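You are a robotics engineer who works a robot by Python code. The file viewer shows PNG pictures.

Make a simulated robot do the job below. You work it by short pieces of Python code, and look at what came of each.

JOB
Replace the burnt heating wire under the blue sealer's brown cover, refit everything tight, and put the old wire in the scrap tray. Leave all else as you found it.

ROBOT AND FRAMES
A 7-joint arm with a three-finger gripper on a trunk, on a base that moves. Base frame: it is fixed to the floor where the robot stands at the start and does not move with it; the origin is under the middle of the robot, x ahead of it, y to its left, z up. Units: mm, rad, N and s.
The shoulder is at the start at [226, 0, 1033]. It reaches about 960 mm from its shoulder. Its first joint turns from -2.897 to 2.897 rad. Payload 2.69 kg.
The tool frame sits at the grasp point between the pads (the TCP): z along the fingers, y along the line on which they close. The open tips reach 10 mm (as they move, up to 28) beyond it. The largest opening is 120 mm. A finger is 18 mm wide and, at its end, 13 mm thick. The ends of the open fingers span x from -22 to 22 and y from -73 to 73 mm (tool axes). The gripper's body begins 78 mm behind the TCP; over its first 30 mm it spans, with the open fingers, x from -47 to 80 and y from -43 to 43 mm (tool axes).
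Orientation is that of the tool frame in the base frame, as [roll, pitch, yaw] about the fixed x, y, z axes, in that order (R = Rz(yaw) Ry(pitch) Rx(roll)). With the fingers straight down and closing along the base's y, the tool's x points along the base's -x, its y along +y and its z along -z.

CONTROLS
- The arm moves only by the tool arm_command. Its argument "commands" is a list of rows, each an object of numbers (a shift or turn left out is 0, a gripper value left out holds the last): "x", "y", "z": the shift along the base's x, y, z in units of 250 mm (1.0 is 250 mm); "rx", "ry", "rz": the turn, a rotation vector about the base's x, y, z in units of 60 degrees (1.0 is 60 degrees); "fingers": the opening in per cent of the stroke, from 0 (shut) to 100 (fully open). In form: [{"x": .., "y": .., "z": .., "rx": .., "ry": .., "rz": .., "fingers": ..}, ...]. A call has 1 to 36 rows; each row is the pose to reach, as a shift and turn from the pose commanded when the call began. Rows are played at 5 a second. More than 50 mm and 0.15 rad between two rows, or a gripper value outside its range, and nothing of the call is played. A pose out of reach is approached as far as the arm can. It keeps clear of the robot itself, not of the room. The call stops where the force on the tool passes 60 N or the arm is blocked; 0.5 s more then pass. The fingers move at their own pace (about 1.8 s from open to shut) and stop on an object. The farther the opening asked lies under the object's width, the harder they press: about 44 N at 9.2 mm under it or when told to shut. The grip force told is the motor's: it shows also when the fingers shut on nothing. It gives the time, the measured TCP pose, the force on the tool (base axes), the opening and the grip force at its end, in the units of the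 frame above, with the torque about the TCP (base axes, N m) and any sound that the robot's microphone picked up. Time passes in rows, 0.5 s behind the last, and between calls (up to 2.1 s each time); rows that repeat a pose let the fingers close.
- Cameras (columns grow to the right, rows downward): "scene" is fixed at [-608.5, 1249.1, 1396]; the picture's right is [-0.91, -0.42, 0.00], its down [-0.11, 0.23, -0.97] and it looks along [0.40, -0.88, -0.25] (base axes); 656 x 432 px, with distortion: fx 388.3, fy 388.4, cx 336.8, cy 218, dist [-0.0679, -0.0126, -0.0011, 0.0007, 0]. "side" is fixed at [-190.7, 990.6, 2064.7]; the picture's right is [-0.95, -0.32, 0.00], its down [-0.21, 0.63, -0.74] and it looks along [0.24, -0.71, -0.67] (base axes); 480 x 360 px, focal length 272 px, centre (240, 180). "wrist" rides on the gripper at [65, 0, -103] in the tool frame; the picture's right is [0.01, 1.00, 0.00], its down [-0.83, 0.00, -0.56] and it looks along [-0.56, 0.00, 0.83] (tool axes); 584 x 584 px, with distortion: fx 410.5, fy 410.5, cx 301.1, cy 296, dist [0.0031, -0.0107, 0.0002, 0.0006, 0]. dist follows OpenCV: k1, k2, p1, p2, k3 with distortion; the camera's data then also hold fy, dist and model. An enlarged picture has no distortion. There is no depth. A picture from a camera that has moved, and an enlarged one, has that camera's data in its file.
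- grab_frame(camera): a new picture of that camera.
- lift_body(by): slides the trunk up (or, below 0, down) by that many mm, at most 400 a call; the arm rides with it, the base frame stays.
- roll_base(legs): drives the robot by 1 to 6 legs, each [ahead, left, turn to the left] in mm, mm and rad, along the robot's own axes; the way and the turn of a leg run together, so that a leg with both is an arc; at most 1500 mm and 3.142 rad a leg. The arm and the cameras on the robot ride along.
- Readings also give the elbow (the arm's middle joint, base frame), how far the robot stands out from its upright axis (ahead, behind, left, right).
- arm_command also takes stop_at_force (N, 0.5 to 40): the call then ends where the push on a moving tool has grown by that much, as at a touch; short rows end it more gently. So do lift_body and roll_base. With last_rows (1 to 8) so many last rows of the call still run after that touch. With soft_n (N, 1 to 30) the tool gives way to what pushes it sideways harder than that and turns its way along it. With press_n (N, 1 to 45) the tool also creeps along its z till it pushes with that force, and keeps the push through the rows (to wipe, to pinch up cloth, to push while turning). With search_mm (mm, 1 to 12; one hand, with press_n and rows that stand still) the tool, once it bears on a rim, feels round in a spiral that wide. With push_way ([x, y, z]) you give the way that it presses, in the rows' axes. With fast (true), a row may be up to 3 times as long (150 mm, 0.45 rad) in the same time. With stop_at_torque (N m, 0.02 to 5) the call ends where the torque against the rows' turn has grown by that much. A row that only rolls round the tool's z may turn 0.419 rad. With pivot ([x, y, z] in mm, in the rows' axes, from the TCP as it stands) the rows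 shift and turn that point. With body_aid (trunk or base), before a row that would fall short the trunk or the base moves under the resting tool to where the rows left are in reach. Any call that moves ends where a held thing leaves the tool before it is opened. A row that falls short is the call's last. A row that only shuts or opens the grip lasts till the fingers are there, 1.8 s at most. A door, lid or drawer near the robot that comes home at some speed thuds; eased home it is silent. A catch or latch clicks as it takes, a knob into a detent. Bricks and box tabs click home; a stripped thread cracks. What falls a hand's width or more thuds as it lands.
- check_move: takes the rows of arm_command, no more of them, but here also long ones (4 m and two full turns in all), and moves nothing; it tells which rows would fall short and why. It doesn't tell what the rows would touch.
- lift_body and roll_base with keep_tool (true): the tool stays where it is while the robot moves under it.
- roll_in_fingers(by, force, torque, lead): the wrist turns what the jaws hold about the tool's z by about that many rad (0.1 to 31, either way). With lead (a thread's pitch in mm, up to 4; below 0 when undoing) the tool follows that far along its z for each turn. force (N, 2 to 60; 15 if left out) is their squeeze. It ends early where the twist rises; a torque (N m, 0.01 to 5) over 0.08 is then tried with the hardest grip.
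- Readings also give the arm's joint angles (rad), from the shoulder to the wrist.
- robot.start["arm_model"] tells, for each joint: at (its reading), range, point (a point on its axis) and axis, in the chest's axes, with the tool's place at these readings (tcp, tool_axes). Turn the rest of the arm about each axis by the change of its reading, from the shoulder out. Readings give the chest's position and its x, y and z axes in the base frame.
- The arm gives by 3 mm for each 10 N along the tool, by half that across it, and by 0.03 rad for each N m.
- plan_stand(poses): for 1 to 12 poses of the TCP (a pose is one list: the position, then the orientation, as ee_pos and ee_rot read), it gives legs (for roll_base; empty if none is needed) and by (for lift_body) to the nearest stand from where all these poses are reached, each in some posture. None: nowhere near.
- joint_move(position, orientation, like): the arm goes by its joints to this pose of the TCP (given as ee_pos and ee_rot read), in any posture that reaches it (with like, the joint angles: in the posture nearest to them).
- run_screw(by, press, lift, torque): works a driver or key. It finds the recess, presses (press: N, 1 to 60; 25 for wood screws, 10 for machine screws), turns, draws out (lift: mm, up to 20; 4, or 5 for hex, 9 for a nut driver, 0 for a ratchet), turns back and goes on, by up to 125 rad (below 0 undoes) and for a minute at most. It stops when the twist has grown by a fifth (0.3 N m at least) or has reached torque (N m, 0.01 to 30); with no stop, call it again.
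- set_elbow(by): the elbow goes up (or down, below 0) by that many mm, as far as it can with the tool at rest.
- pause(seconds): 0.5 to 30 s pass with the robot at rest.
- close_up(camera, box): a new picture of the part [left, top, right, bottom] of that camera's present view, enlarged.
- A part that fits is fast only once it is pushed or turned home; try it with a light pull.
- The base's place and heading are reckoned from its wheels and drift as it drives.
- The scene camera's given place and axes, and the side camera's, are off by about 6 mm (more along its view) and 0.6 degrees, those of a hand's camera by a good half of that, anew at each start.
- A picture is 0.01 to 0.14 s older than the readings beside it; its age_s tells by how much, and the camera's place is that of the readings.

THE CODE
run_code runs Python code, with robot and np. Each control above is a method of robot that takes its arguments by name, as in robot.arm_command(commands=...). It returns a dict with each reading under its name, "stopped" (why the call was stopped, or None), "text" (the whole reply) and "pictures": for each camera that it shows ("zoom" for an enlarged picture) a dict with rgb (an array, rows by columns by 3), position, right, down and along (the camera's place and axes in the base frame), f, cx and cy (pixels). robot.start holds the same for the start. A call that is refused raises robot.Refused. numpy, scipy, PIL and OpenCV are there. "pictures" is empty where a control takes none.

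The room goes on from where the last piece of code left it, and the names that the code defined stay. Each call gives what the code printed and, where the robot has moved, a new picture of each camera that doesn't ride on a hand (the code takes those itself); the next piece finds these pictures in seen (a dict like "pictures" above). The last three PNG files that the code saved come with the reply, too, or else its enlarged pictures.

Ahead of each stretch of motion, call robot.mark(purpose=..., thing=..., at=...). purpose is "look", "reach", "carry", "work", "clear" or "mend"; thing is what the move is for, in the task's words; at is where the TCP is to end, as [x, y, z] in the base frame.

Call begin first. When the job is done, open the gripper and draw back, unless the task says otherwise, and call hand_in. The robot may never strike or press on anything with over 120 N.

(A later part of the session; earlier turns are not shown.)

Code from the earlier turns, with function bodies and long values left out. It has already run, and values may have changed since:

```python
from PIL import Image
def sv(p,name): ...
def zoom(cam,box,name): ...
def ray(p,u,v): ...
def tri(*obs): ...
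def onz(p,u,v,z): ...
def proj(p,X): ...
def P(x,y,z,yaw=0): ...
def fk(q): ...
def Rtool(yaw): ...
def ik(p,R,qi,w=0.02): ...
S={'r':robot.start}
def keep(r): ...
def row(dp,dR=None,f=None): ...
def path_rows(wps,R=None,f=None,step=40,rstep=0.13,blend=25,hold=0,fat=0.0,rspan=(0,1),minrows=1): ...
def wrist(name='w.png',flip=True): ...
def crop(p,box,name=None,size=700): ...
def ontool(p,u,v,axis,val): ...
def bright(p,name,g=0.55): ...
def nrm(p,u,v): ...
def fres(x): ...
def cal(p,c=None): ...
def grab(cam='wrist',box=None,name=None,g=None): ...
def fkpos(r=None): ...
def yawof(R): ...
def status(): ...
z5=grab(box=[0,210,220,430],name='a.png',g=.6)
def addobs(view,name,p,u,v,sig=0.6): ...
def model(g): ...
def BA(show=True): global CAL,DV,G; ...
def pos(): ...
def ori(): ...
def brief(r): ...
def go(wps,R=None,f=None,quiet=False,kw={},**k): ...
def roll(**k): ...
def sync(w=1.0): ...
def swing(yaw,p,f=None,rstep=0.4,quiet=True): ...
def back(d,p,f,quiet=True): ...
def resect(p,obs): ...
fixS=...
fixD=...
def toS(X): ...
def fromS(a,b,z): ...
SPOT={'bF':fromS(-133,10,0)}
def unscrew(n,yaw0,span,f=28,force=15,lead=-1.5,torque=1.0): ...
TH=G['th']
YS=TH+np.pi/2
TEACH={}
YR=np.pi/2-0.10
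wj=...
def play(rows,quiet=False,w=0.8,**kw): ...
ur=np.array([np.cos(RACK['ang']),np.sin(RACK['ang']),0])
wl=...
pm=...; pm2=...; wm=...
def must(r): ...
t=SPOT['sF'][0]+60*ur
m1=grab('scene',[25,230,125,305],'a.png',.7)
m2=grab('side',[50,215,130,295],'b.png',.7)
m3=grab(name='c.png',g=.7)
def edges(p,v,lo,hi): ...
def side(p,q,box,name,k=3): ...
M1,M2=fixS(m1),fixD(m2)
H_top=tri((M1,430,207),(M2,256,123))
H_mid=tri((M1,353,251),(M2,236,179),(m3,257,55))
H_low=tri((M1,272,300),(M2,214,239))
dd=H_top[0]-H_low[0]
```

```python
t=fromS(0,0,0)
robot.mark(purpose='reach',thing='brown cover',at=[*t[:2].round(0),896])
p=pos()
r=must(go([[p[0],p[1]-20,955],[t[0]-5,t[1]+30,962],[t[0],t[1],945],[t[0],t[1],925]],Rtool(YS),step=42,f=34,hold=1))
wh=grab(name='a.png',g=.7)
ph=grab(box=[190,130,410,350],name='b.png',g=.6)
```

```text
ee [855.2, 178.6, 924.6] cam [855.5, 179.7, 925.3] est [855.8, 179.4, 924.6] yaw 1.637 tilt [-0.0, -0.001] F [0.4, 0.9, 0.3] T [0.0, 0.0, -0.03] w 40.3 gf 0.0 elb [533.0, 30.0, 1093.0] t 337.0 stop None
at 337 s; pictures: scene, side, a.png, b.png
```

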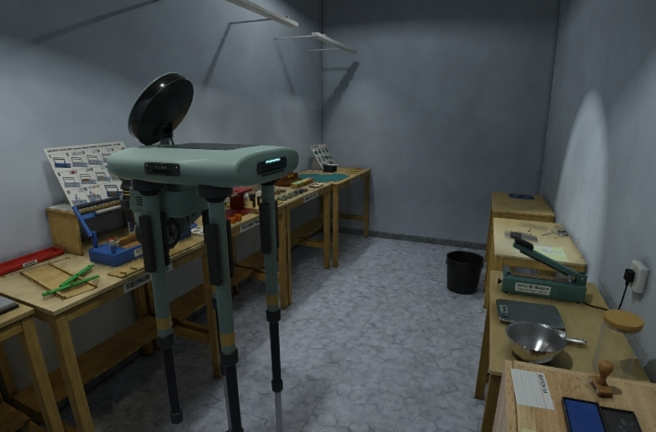

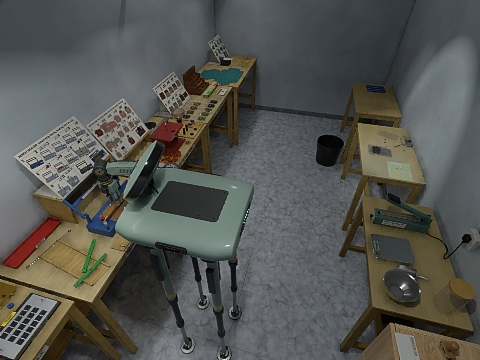

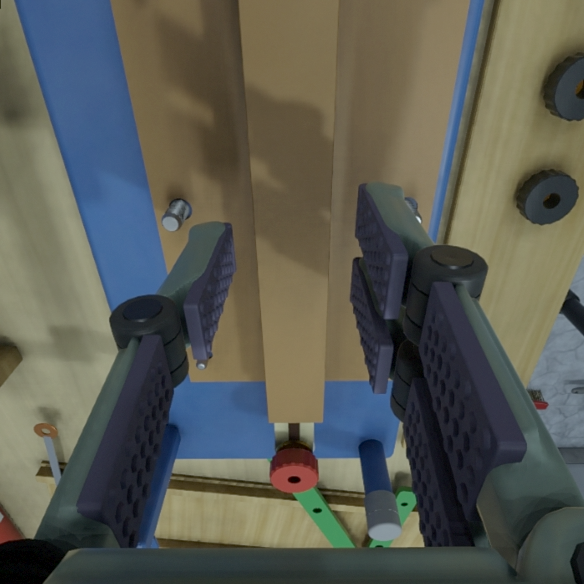

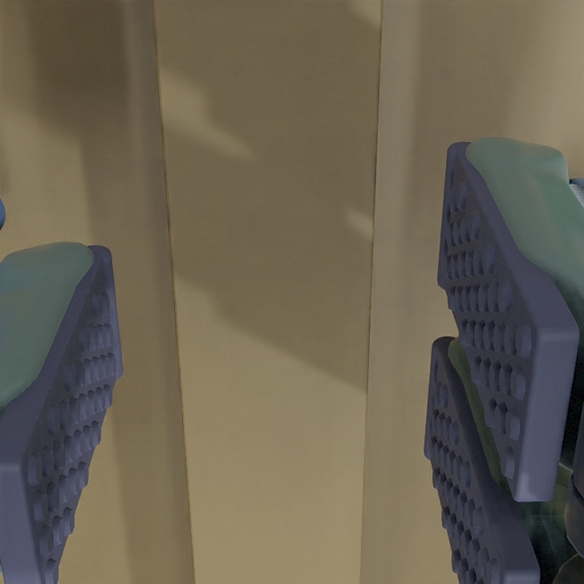

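```python
zt=pos()[2]-889.3
E=[ontool(ph,*uv,2,zt) for uv in [(153,0),(382,0),(194,583),(360,583)]]; print(E, ontool(wh,268,422,2,zt),ontool(wh,324,422,2,zt))
pc0=grab(box=[140,175,220,255],name='a.png',g=.6)
addobs(8,'rL',wh,294,480,1); addobs(8,'pBL',wh,202,365,1)
dy=np.mean([e[1] for e in E]); t=pos()+ori()@np.array([0,dy,0]); t[2]=896; print(t)
r=must(go([t],step=10,kw=dict(stop_at_force=6)))
r=play([row([0,0,0],f=17),row([0,0,0],f=17)])
TEACH['cover']=(pos(),ori())
wc0=grab(name='b.png',g=.7); pc1=grab(box=[240,410,360,530]); pc2=grab(box=[140,190,240,290])
robot.mark(purpose='carry',thing='brown cover to the rack',at=[945,529,850])
r=go([pos()+[0,0,22]],step=5,kw=dict(stop_at_force=12))
wc1=grab(name='c.png',g=.7)
```

```text
[array([ 36.6, -14. ,  35.3]), array([36.6, 12.7, 35.3]), array([-53. , -13.8,  35.3]), array([-53.1,  13.1,  35.3])] [-100.2  -13.8   35.3] [-100.4   13.9   35.3]
[856.25102429 179.4196321  896.        ]
ee [855.9, 178.9, 897.0] cam [855.9, 179.7, 896.9] est [856.4, 179.3, 896.5] yaw 1.636 tilt [0.0, -0.001] F [0.2, 0.0, 0.3] T [0.03, -0.03, 0.03] w 40.3 gf 0.0 elb [531.0, 24.0, 1076.0] t 338.6 stop None
ee [855.9, 178.9, 897.1] cam [855.9, 179.6, 897.0] est [856.3, 179.3, 896.4] yaw 1.636 tilt [-0.0, -0.003] F [-0.1, 0.3, 0.1] T [0.04, 0.03, -0.03] w 27.3 gf 25.5 elb [533.0, 31.0, 1077.0] t 339.8 stop None
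  > mean force: [0.11, 0.05, 0.01]
ee [856.2, 178.8, 919.2] cam [856.2, 178.7, 918.1] est [856.5, 178.9, 918.3] yaw 1.635 tilt [-0.001, -0.004] F [0.5, 0.4, 0.4] T [0.0, -0.02, 0.0] w 27.3 gf 25.2 elb [532.0, 32.0, 1086.0] t 341.3 stop None
at 341 s; pictures: scene, side, a.png, b.png, c.png
```

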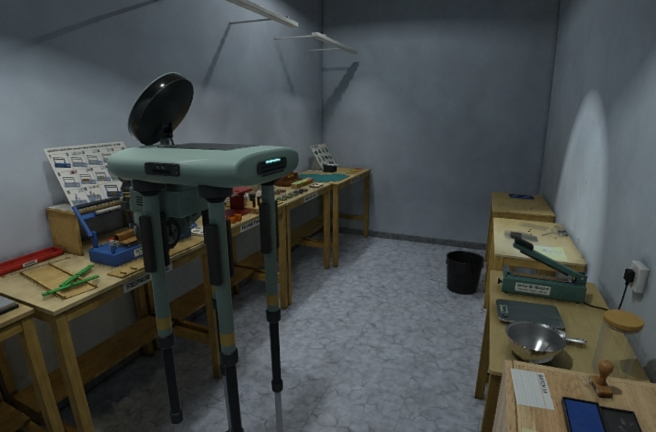

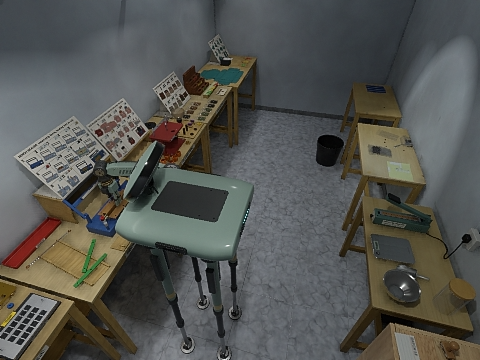

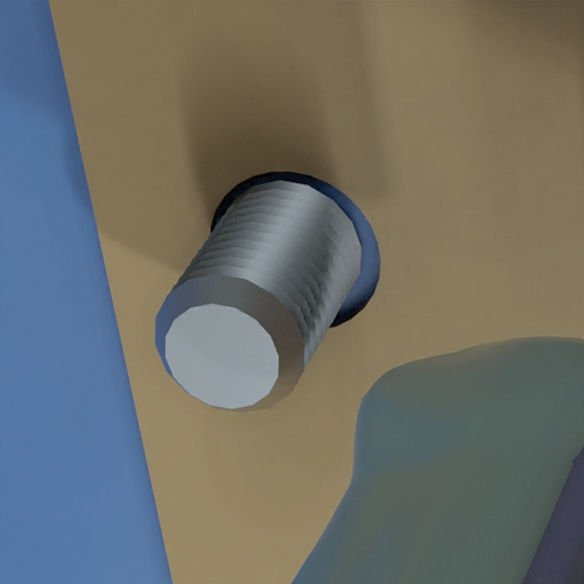

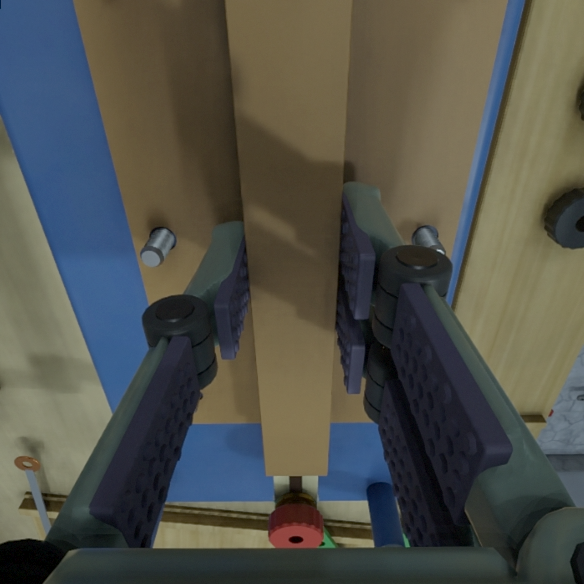

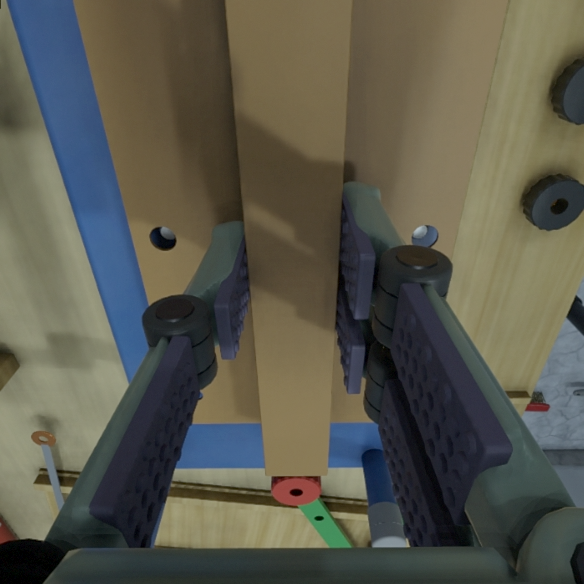

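```python
t=SPOT['sF'][0]+194*ur; p=pos(); print(t)
rows=path_rows([[p[0],p[1],975],[836,490,972],[t[0],t[1],915],[t[0],t[1],865]],Rtool(YR),step=36,rspan=(0.45,0.9),blend=22)
c=robot.check_move(commands=rows)['text']; print(c,len(rows))
if 'every row' in c:
    r=must(play(rows))
    wj=grab(name='a.png',g=.7)
    r=go([[t[0],t[1],845]],step=3,kw=dict(stop_at_force=2.5))
    SPOT['cover']=(pos(),ori())
    wk=grab(name='b.png',g=.7)
```

```text
[943.15674638 529.23129361 843.21239297]
every row is in reach 19
ee [943.3, 530.1, 863.4] cam [944.3, 530.7, 864.5] est [943.6, 530.3, 864.0] yaw 1.476 tilt [-0.001, 0.002] F [0.0, 0.1, 0.2] T [0.0, 0.0, 0.02] w 27.3 gf 25.8 elb [777.0, 211.0, 1088.0] t 345.5 stop None
ee [942.2, 528.4, 851.3] cam [943.6, 529.8, 851.2] est [942.9, 529.1, 850.7] yaw 1.476 tilt [-0.0, 0.001] F [0.1, 0.1, 0.2] T [-0.04, -0.02, 0.0] w 27.3 gf 25.6 elb [776.0, 206.0, 1079.0] t 347.6 stop stopped in row 8: the force on the tool changed by as much as was asked; the commanded pose now lies on the row's line, as far along as the tool got
  > stopped in row 8: the force on the tool changed by as much as was asked; the commanded pose now lies on the row's line, as far along as the tool got
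at 348 s; pictures: scene, side, a.png, b.png
```

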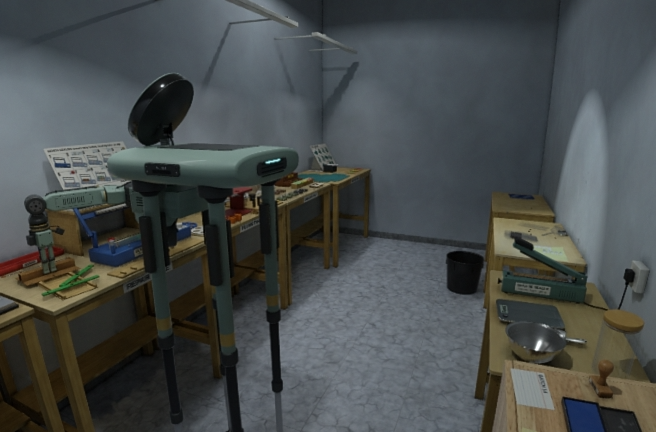

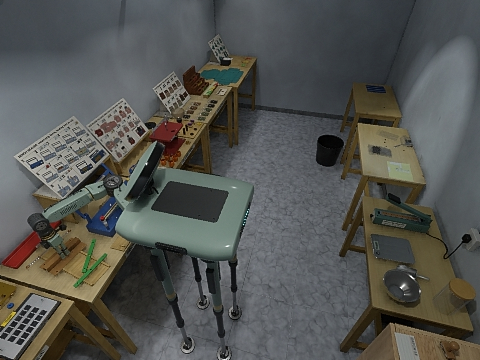

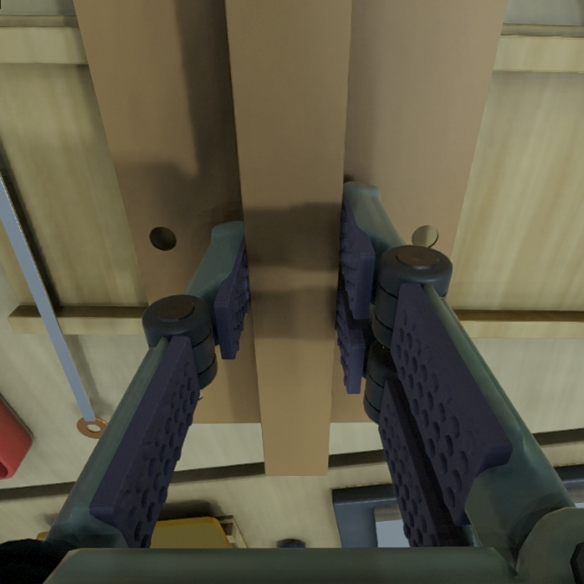

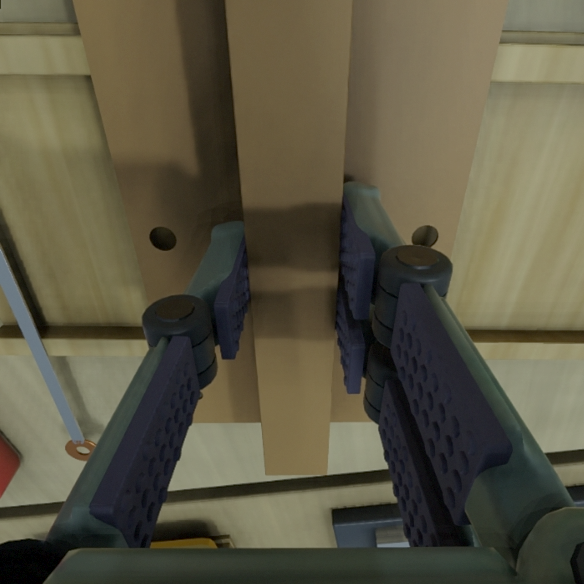

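```python
robot.mark(purpose='clear',thing='brown cover',at=pos().round(0).tolist())
r=play([row([0,0,0],f=33)],quiet=True)
wcov=grab()
M=BA(show=False); t=M['rL']; print(t,M['rR'])
robot.mark(purpose='reach',thing='left red nut',at=[*t[:2].round(0),922])
p=pos()
r=must(go([[p[0],p[1],925],[t[0]+10,t[1]+90,975],[t[0],t[1],968],[t[0],t[1],945]],Rtool(-0.1),step=38,rstep=0.145,rspan=(0.1,0.95),hold=1))
wh=grab(name='a.png',g=.7)
pr=grab(box=[230,160,360,290],name='b.png',g=.6)
sd=grab('scene',[95,225,150,265],'c.png',.7)
```

```text
[847.85951577 305.04452844 904.33900583] [864.36296496  54.82730841 904.33900583]
ee [847.9, 303.5, 946.4] cam [846.9, 304.4, 947.2] est [847.7, 304.3, 946.4] yaw -0.1 tilt [0.002, 0.002] F [0.1, 1.2, -0.2] T [-0.01, 0.01, -0.04] w 39.8 gf 0.1 elb [581.0, 65.0, 1139.0] t 351.7 stop None
at 352 s; pictures: scene, side, a.png, b.png, c.png
```

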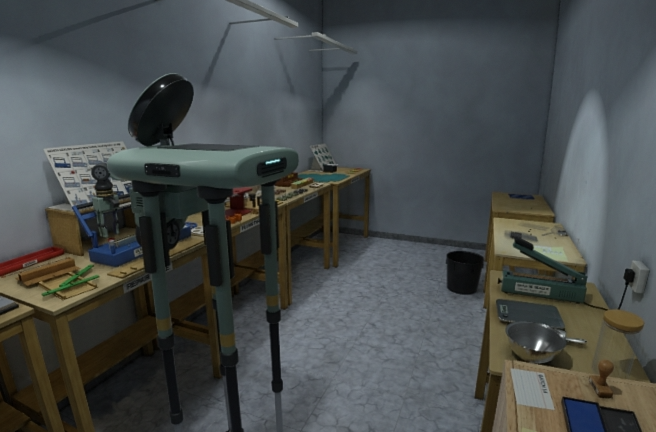

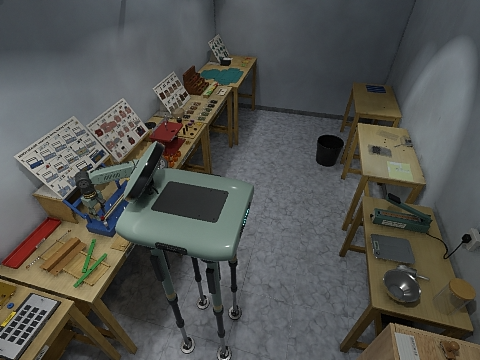

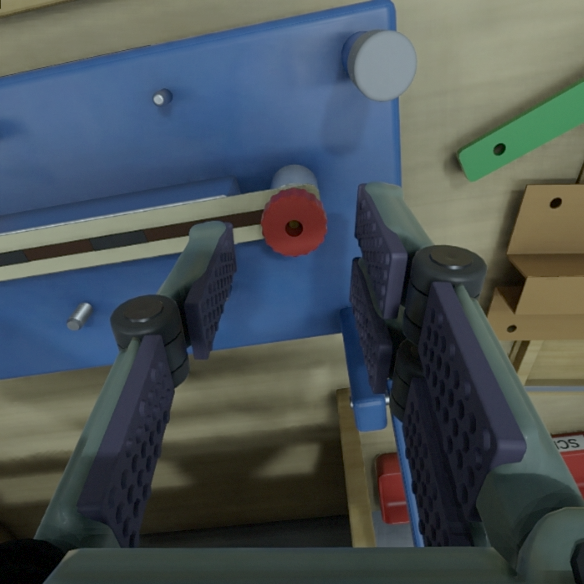

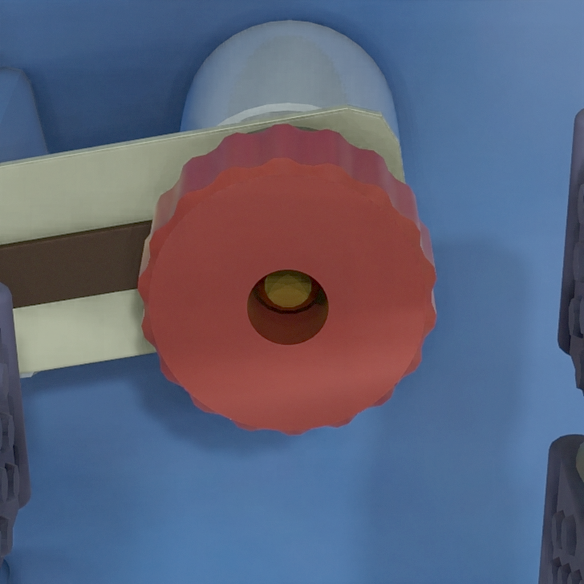

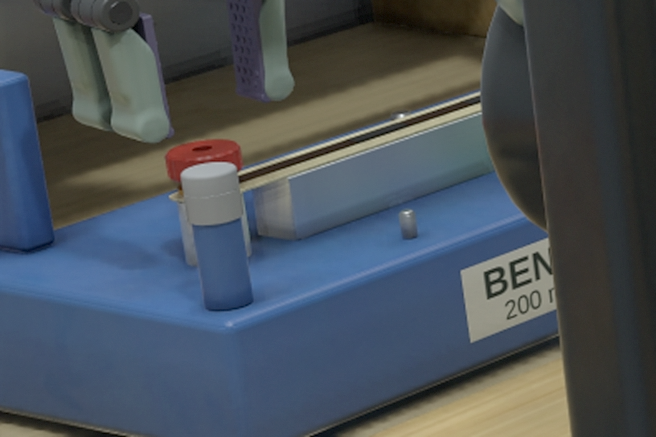

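```python
zt=pos()[2]-904.3; d=ontool(pr,288,307,2,zt); print(d,ontool(pr,140,295,2,zt+1),ontool(pr,437,295,2,zt+1))
print('side height',[ontool(pr,288,v,0,d[0]+12.2) for v in (124,158)])
addobs(9,'rL',pr,288,307,.5); addobs(9,'pFL',wh,159,100,1); addobs(9,'pBL',wh,73,326,1)
print('wire edges',[ontool(pr,*uv,2,pos()[2]-887) for uv in [(0,165),(0,243),(0,308),(20,372)]])
t=pos()+ori()@np.array([d[0]-0.3,d[1]-0.2,0]); t[2]=922.5; print(t)
r=must(go([t],Rtool(-0.1),step=10,f=28,kw=dict(stop_at_force=6)))
pr2=grab(box=[240,200,350,310],name='a.png',g=.6)
robot.mark(purpose='work',thing='left red nut: unscrew',at=[*t[:2].round(0),928])
r=roll(by=-6.28,force=20,torque=1.0,lead=-1.5); print(r['joint angles'],r['chest position'])
pr3=grab(box=[240,200,350,310],name='b.png',g=.6)
wf=grab(name='c.png',g=.7)
```

```text
[ 0.5 -0.  42.1] [  1.2 -12.3  43.1] [ 1.1 12.3 43.1]
side height [array([12.7,  0. , 51.6]), array([12.7,  0.1, 43.6])]
wire edges [array([  6.3, -25.6,  59.4]), array([ -1. , -26.3,  59.4]), array([ -7.4, -27. ,  59.4]), array([-14. , -25.7,  59.4])]
[847.48035617 304.10009026 922.5       ]
ee [847.4, 303.0, 923.3] cam [847.0, 303.4, 923.4] est [847.4, 303.5, 923.0] yaw -0.101 tilt [0.002, 0.003] F [-0.1, 0.3, -0.3] T [0.02, -0.02, -0.01] w 32.9 gf 0.1 elb [580.0, 58.0, 1134.0] t 353.1 stop None
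ee [847.5, 304.0, 922.8] cam [847.1, 305.3, 923.1] est [847.8, 304.7, 923.1] yaw 3.017 tilt [0.001, 0.009] F [0.4, -0.8, 0.1] T [-0.01, -0.02, 0.01] w 35.4 gf 0.1 elb [637.0, 59.0, 996.0] t 380.0 stop None
  > mean force: [-0.04, -0.02, -0.26]
  > fingers rolled: -6.283
  > strokes: 3
[1.243, 1.461, -1.103, 2.122, 1.733, -2.018, -2.049] [367.3, 369.3, 1019.3]
at 380 s; pictures: scene, side, a.png, b.png, c.png
```

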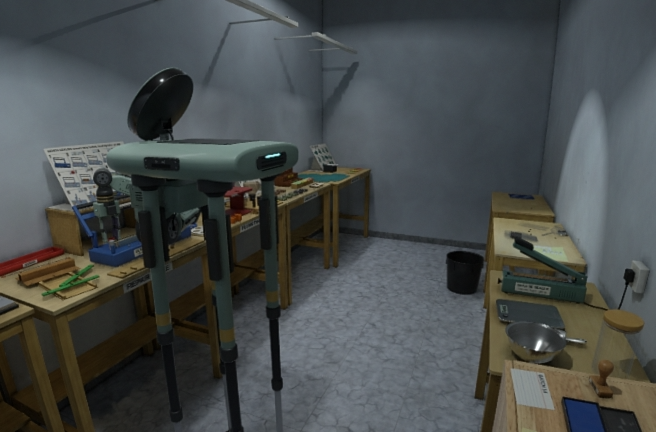

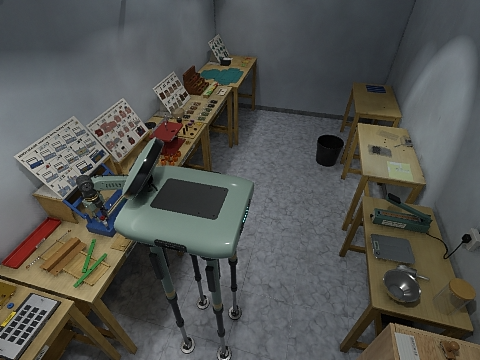

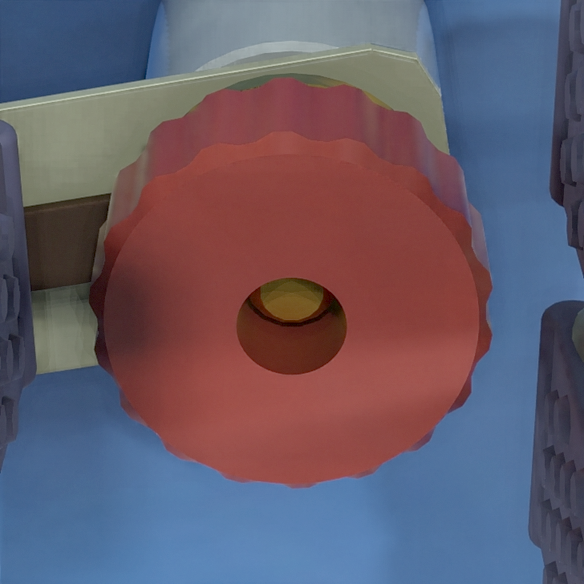

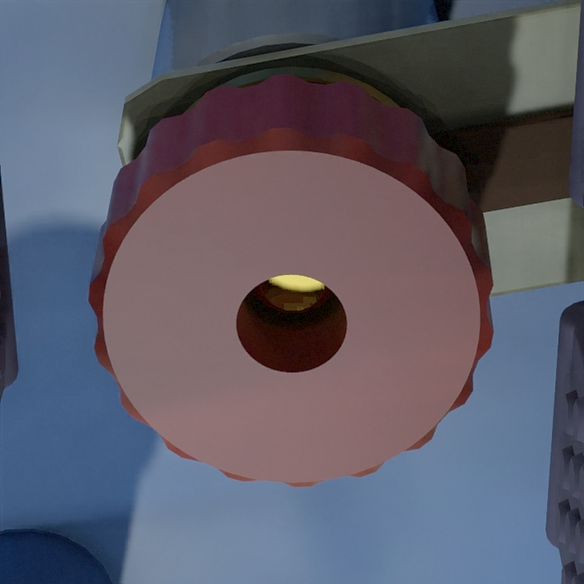

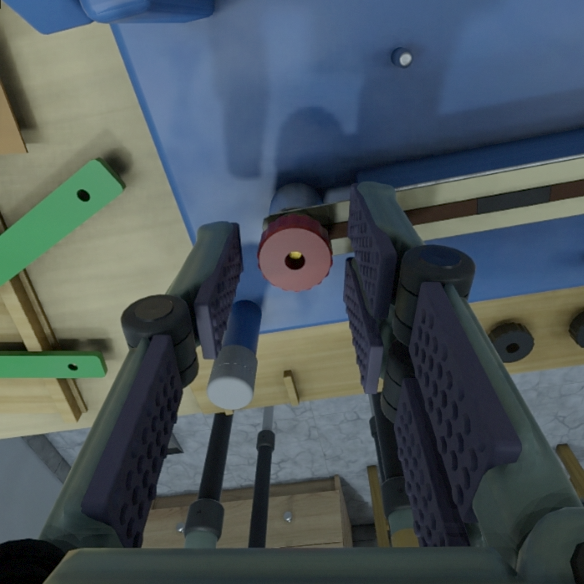

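```python
addobs(10,'pBL',wf,404,59,1)
r=must(play(back(-3.1,pos()+[0,0,0.8],27),quiet=True))
r=roll(by=-25.1,force=15,torque=1.0,lead=-1.0); print(r['joint angles'],r['chest position'])
pr3=grab(box=[240,200,350,310],name='b.png',g=.6)
wf=grab(name='c.png',g=.7)
```

```text
ee [847.6, 304.0, 931.7] cam [847.3, 305.7, 932.9] est [847.5, 304.9, 932.1] yaw -2.689 tilt [0.004, 0.011] F [0.2, 0.4, 0.4] T [-0.02, -0.01, -0.04] w 23.7 gf 43.9 elb [624.0, 49.0, 1035.0] t 450.7 stop it has come off its thread and is still held
  > fingers rolled: -19.373
  > strokes: 7
  > stopped: it has come off its thread and is still held
[1.286, 1.553, -1.155, 2.124, 1.785, -1.922, -2.644] [366.8, 369.2, 1025.4]
at 451 s; pictures: scene, side, b.png, c.png
```

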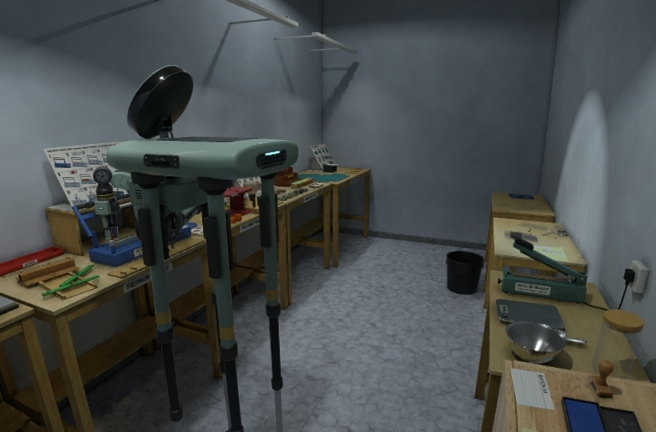

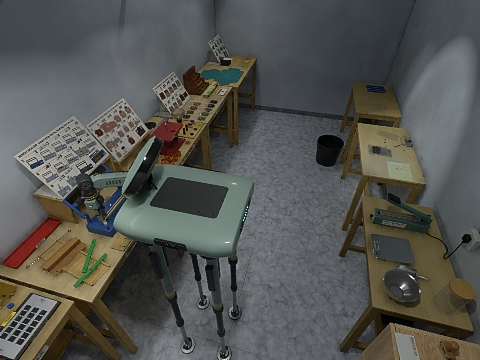

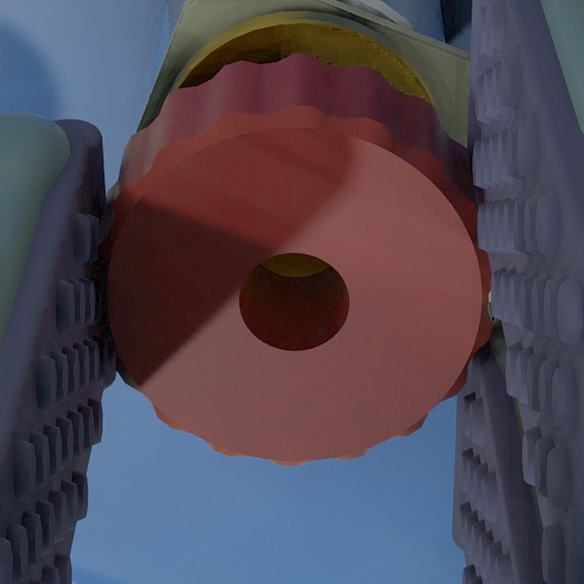

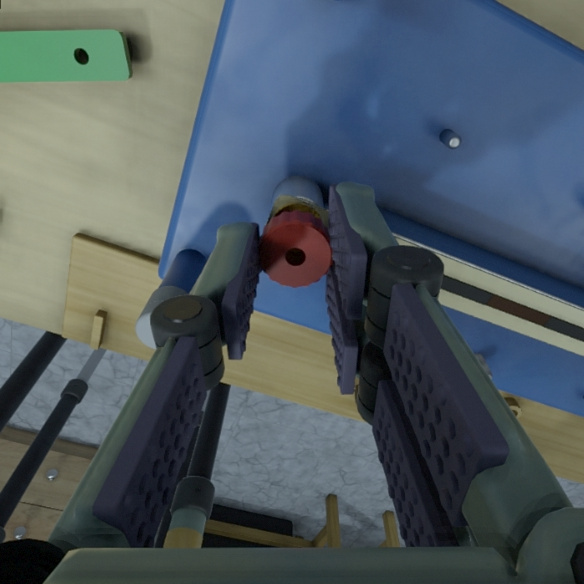

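```python
print('nut in tool',ontool(pr3,294,302,0,0.5))
for nm,pp,uv in [('m3',m3,(524,81)),('m3',m3,(580,78)),('wl',wl,(497,221)),('wl',wl,(543,244)),('wl',wl,(556,122)),('wf',wf,(101,315)),('wf',wf,(95,347))]: print(nm,toS(onz(pp,*uv,815)))
t=fromS(-133,68,0)
robot.mark(purpose='carry',thing='left red nut to the front board',at=[*t[:2].round(0),843])
p=pos()
rows=path_rows([[p[0],p[1],952],[t[0]+25,t[1]+10,945],[t[0],t[1],900],[t[0],t[1],853]],Rtool(YS),step=30,rstep=0.145,rspan=(0.05,0.95))
c=robot.check_move(commands=rows)['text']; print(c,len(rows))
r=must(play(rows))
r=go([[t[0],t[1],834]],step=2.5,kw=dict(stop_at_force=2.5))
wk=grab(name='b.png',g=.7)
```

```text
nut in tool [ 0.5  0.6 19.9]
m3 [-102.1  329.7  815. ]
m3 [-120.2  331.5  815. ]
wl [-136.6  208.1  815. ]
wl [-165.9  207.9  815. ]
wl [-137.1  158.7  815. ]
wf [-136.4  209.6  815. ]
wf [-166.1  209.9  815. ]
every row is in reach 19
ee [719.0, 237.1, 853.9] cam [720.2, 238.6, 853.5] est [719.5, 238.1, 853.6] yaw 1.637 tilt [-0.003, 0.004] F [0.5, -1.3, 0.3] T [0.01, 0.0, 0.01] w 23.7 gf 44.2 elb [425.0, 30.0, 1125.0] t 455.0 stop None
ee [718.5, 240.4, 840.6] cam [718.9, 240.9, 840.1] est [718.7, 240.7, 840.3] yaw 1.64 tilt [-0.003, 0.003] F [0.4, 0.1, 0.3] T [-0.01, -0.01, 0.01] w 23.7 gf 44.3 elb [430.0, 27.0, 1118.0] t 457.0 stop stopped in row 8: the force on the tool changed by as much as was asked; the commanded pose now lies on the row's line, as far along as the tool got
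  > stopped in row 8: the force on the tool changed by as much as was asked; the commanded pose now lies on the row's line, as far along as the tool got
at 457 s; pictures: scene, side, b.png
```

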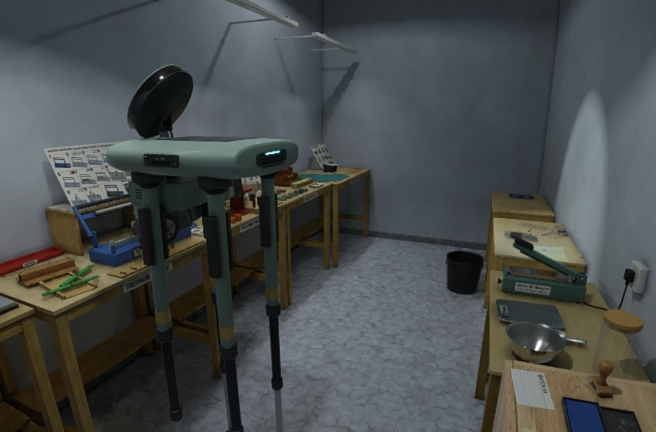

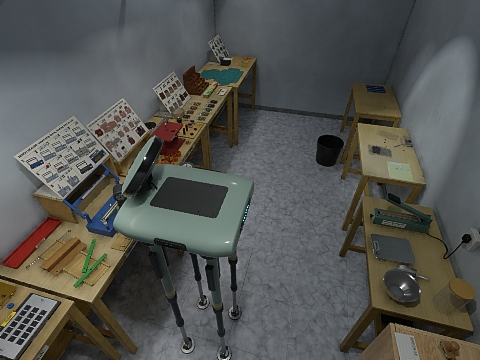

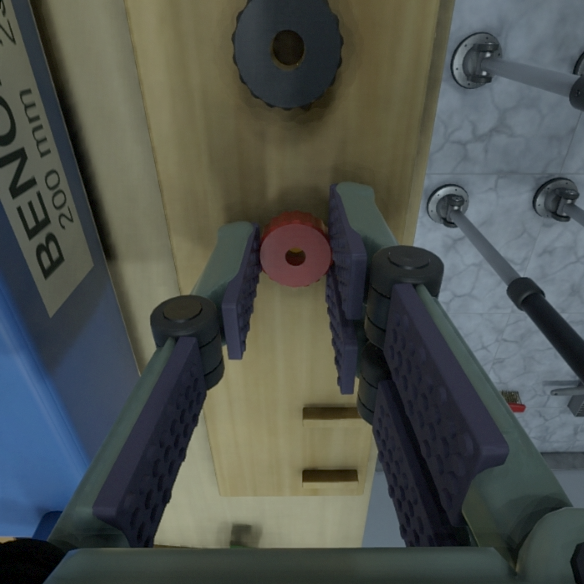

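```python
robot.mark(purpose='clear',thing='left red nut',at=pos().round(0).tolist())
r=play([row([0,0,0],f=28)],quiet=True)
pn=grab(box=[220,180,370,330],name='a.png',g=.6)
SPOT['rL_tcp']=(pos(),ori())
t=np.array([847.6,304.6])
robot.mark(purpose='reach',thing='left washer',at=[*t.round(0),917])
p=pos()
r=must(go([[p[0],p[1],925],[t[0]-40,t[1]-25,955],[t[0],t[1],950],[t[0],t[1],932]],Rtool(YS),step=32,f=25,hold=1))
wh=grab(name='b.png',g=.7)
pw=grab(box=[240,180,350,290],name='c.png',g=.6)
```

```text
ee [847.6, 304.7, 931.7] cam [847.3, 305.2, 931.5] est [847.7, 304.8, 931.6] yaw 1.637 tilt [-0.001, -0.003] F [0.9, -0.7, -0.1] T [0.01, -0.03, 0.04] w 29.5 gf 0.1 elb [587.0, 55.0, 1139.0] t 460.0 stop None
at 460 s; pictures: scene, side, a.png, b.png, c.png
```

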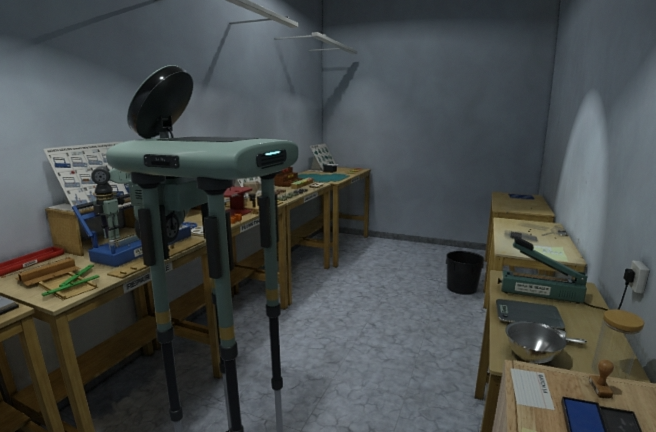

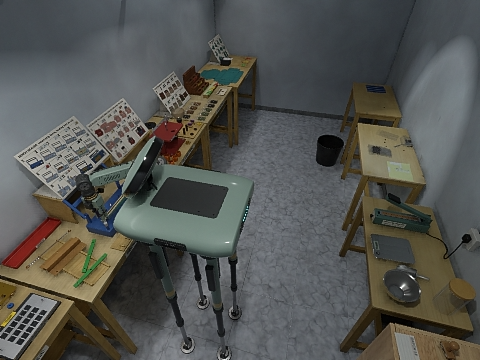

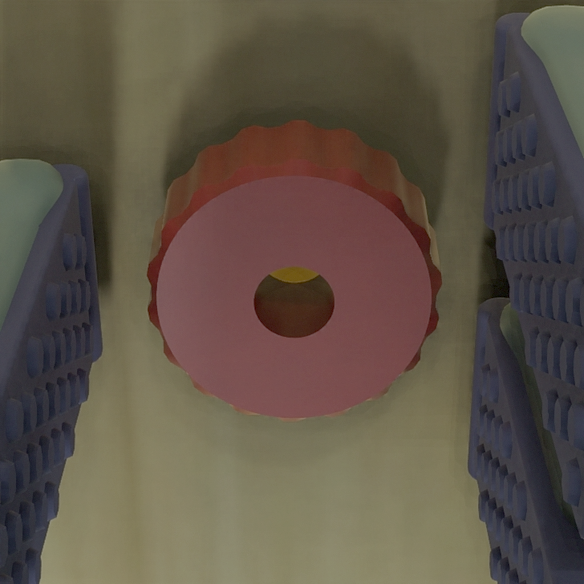

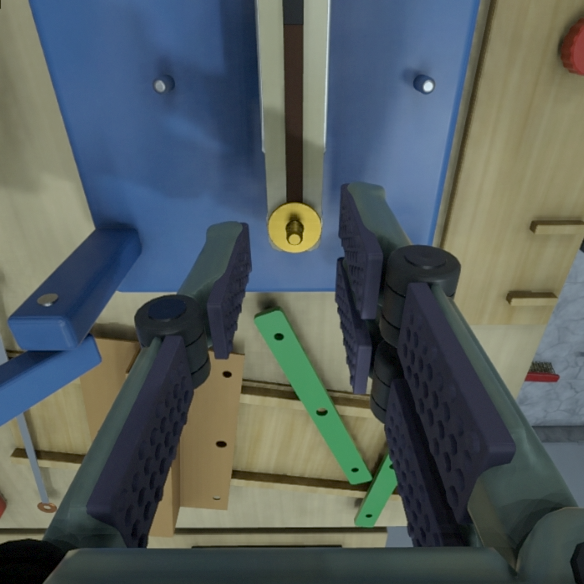

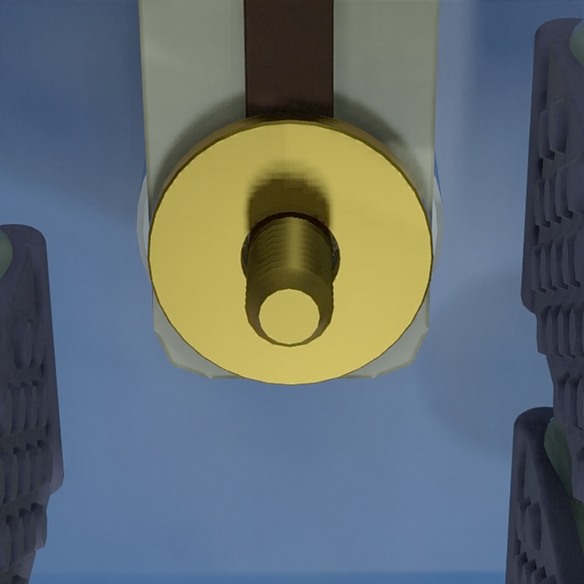

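```python
SPOT['rL']=pn['tcp']+pn['R']@ontool(pn,294,302,2,19.3); print(SPOT['rL'])
bright(crop(z5,[50,330,290,490],None,960),'a.png',.55)
pw2=grab(box=[260,190,330,260],name='b.png',g=.55)
sd=grab('scene',[100,232,140,259],'c.png',.6)
for zt in (38,39,40,41,42): print(zt,ontool(pw,290,257,2,zt),ontool(pw,148,255,2,zt)[1],ontool(pw,433,255,2,zt)[1],ontool(pw,290,123,2,zt)[0],ontool(pw,290,384,2,zt)[0], 'cream',ontool(pw,140,0,2,zt+4)[1],ontool(pw,439,0,2,zt+4)[1],'wire',ontool(pw,244,0,2,zt+3)[1],ontool(pw,333,0,2,zt+3)[1])
print('stud top',ontool(pw,289,318,0,0.0))
print('eyelet new',onz(wj,92,427,816),onz(wj,77,427,816))
```

```text
[718.54358302 239.87381822 820.80765463]
38 [ 2.4  0.2 38. ] -9.4 9.9 11.9 -7.4 cream -9.5 10.1 wire -2.6 3.1
39 [ 1.9  0.2 39. ] -9.5 10.0 11.5 -7.9 cream -9.5 10.1 wire -2.7 3.1
40 [ 1.4  0.2 40. ] -9.6 10.1 11.1 -8.4 cream -9.6 10.2 wire -2.7 3.2
41 [ 1.   0.2 41. ] -9.7 10.1 10.7 -8.9 cream -9.7 10.3 wire -2.7 3.2
42 [ 0.5  0.2 42. ] -9.7 10.2 10.3 -9.5 cream -9.8 10.3 wire -2.8 3.2
stud top [ 0.   0.2 33.5]
eyelet new [1067.2  640.   816. ] [1075.4  639.2  816. ]
at 460 s; pictures: a.png, b.png, c.png
```

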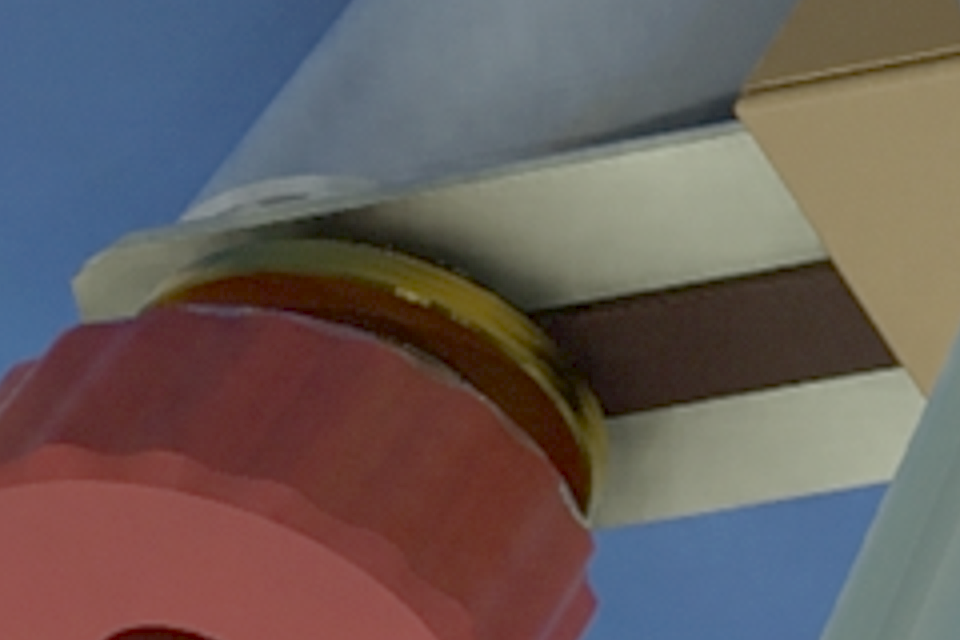

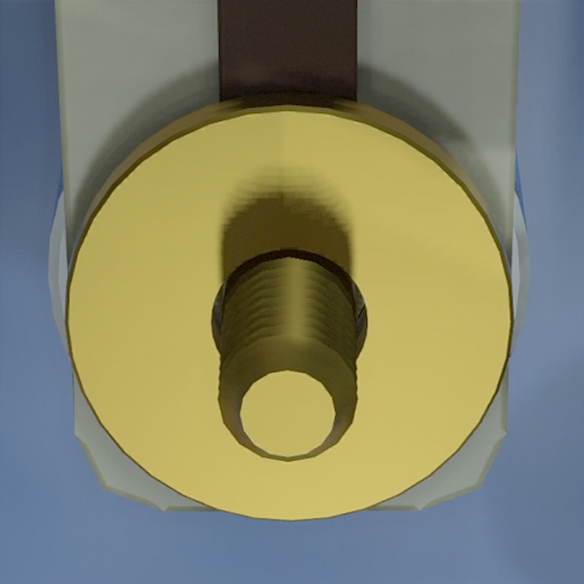

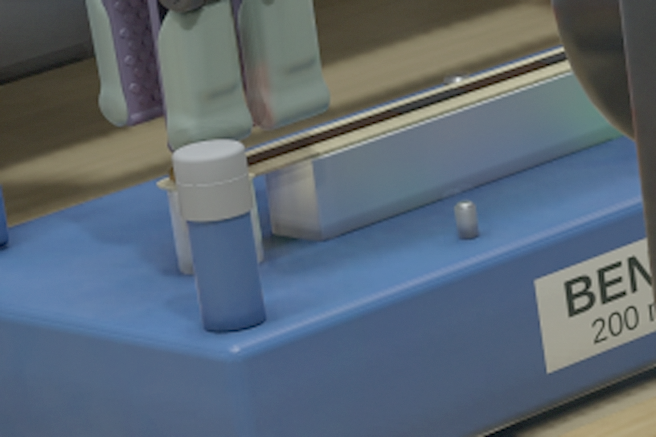

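```python
YW=TH+np.pi
t=np.array([847.6,304.6])
r=must(go([[t[0],t[1],923]],Rtool(YW),rstep=0.145,f=22,hold=1))
pw3=grab(box=[240,190,350,300],name='a.png',g=.6)
wh2=grab(name='b.png',g=.7)
```

```text
ee [847.8, 302.7, 925.1] cam [846.8, 305.2, 924.1] est [847.5, 303.7, 924.3] yaw -3.075 tilt [-0.0, 0.001] F [0.6, 0.1, 0.5] T [0.02, -0.01, 0.01] w 26.3 gf 0.0 elb [602.0, 47.0, 1091.0] t 463.2 stop None
at 463 s; pictures: scene, side, a.png, b.png
```

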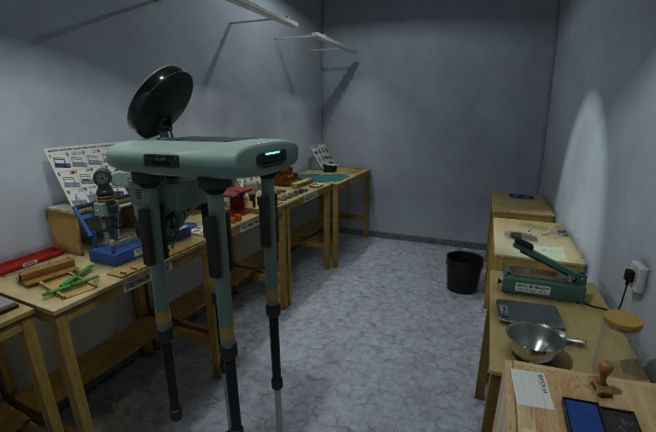

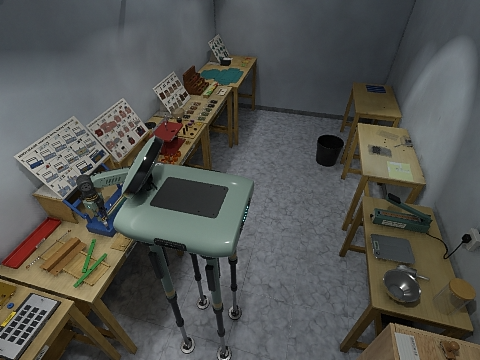

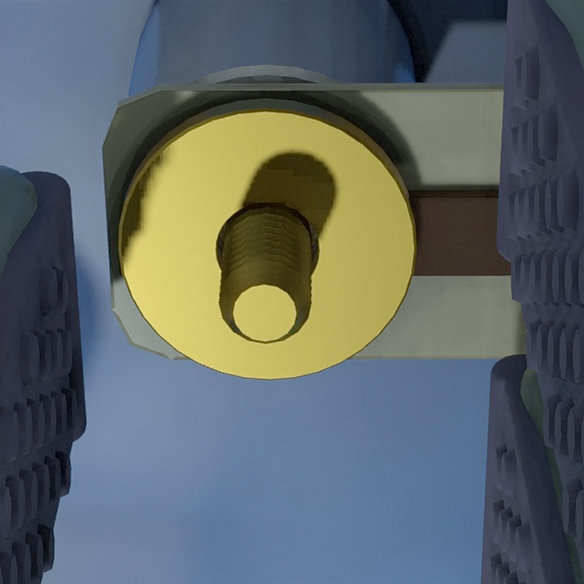

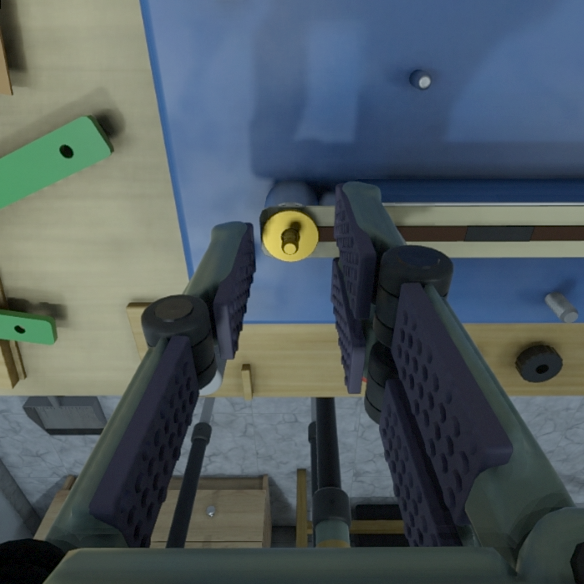

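```python
print('washer',tri((pw,290,257),(pw3,267,250)),'stud',tri((pw,289,318),(pw3,265,313)))
for zt in (33,34,35,36): print(zt,ontool(pw3,267,250,2,zt),ontool(pw3,119,250,2,zt)[1],ontool(pw3,416,250,2,zt)[1],'cream',ontool(pw3,480,88,2,zt+3.3)[0],ontool(pw3,480,358,2,zt+3.3)[0],'wire',ontool(pw3,480,198,2,zt+2)[0],ontool(pw3,480,275,2,zt+2)[0])
d=ontool(pw3,267,250,2,34.5)
t=pos()+ori()@np.array([d[0],d[1]-0.3,0]); print(t)
r=go([[t[0],t[1],909]],step=1.5,kw=dict(stop_at_force=2.0))
pw4=grab(box=[240,200,350,310],name='a.png',g=.6)
```

```text
washer (array([846.6, 306.2, 887. ]), [0.6, 0.6]) stud (array([846.7, 306.2, 896.6]), [0.5, 0.5])
33 [ 1.3 -1.3 33. ] -11.1 8.6 cream 11.3 -8.7 wire 4.1 -1.6
34 [ 0.8 -1.3 34. ] -11.2 8.7 cream 10.9 -9.2 wire 3.6 -2.1
35 [ 0.3 -1.3 35. ] -11.3 8.7 cream 10.5 -9.7 wire 3.2 -2.6
36 [-0.1 -1.3 36. ] -11.4 8.8 cream 10.1 -10.3 wire 2.7 -3.0
[848.03966027 305.30188119 924.29383704]
ee [847.1, 304.2, 917.0] cam [847.8, 305.2, 915.4] est [847.6, 304.5, 916.3] yaw -3.078 tilt [0.001, 0.003] F [-0.2, 0.0, 0.7] T [-0.02, 0.0, -0.01] w 26.3 gf 0.0 elb [602.0, 46.0, 1091.0] t 465.6 stop stopped in row 10: the force on the tool changed by as much as was asked; the commanded pose now lies on the row's line, as far along as the tool got
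  > stopped in row 10: the force on the tool changed by as much as was asked; the commanded pose now lies on the row's line, as far along as the tool got
at 466 s; pictures: scene, side, a.png
```

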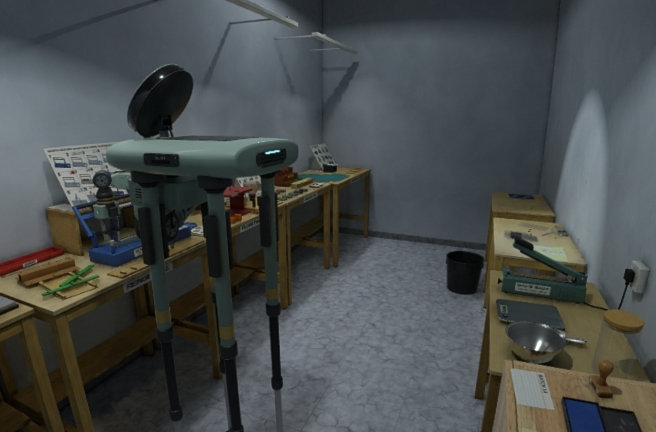

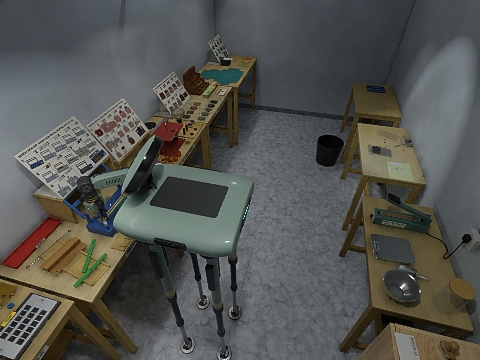

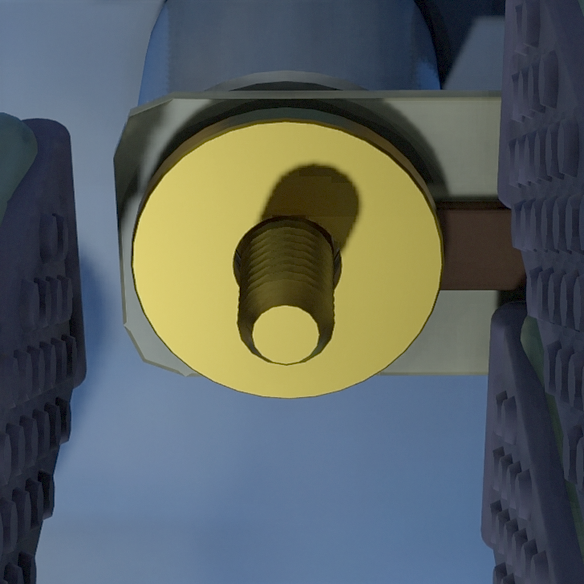

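```python
r=play([row([0,0,0.1],f=13),row([0,0,0.1],f=13),row([0,0,0.1],f=13)])
pw5=grab(box=[240,200,350,310],name='a.png',g=.6)
print(ontool(pw4,287,265,0,1.0),ontool(pw4,287,265,0,0.0))
```

```text
ee [847.0, 304.4, 917.0] cam [847.8, 305.3, 915.4] est [847.6, 304.6, 916.4] yaw -3.078 tilt [0.001, 0.003] F [0.5, 0.6, -0.1] T [0.05, -0.01, 0.04] w 18.0 gf 10.5 elb [602.0, 46.0, 1091.0] t 466.6 stop None
  > mean force: [-0.11, 0.83, -0.13]
[ 1.   0.1 23.9] [ 0.   0.1 25.8]
at 467 s; pictures: scene, side, a.png
```

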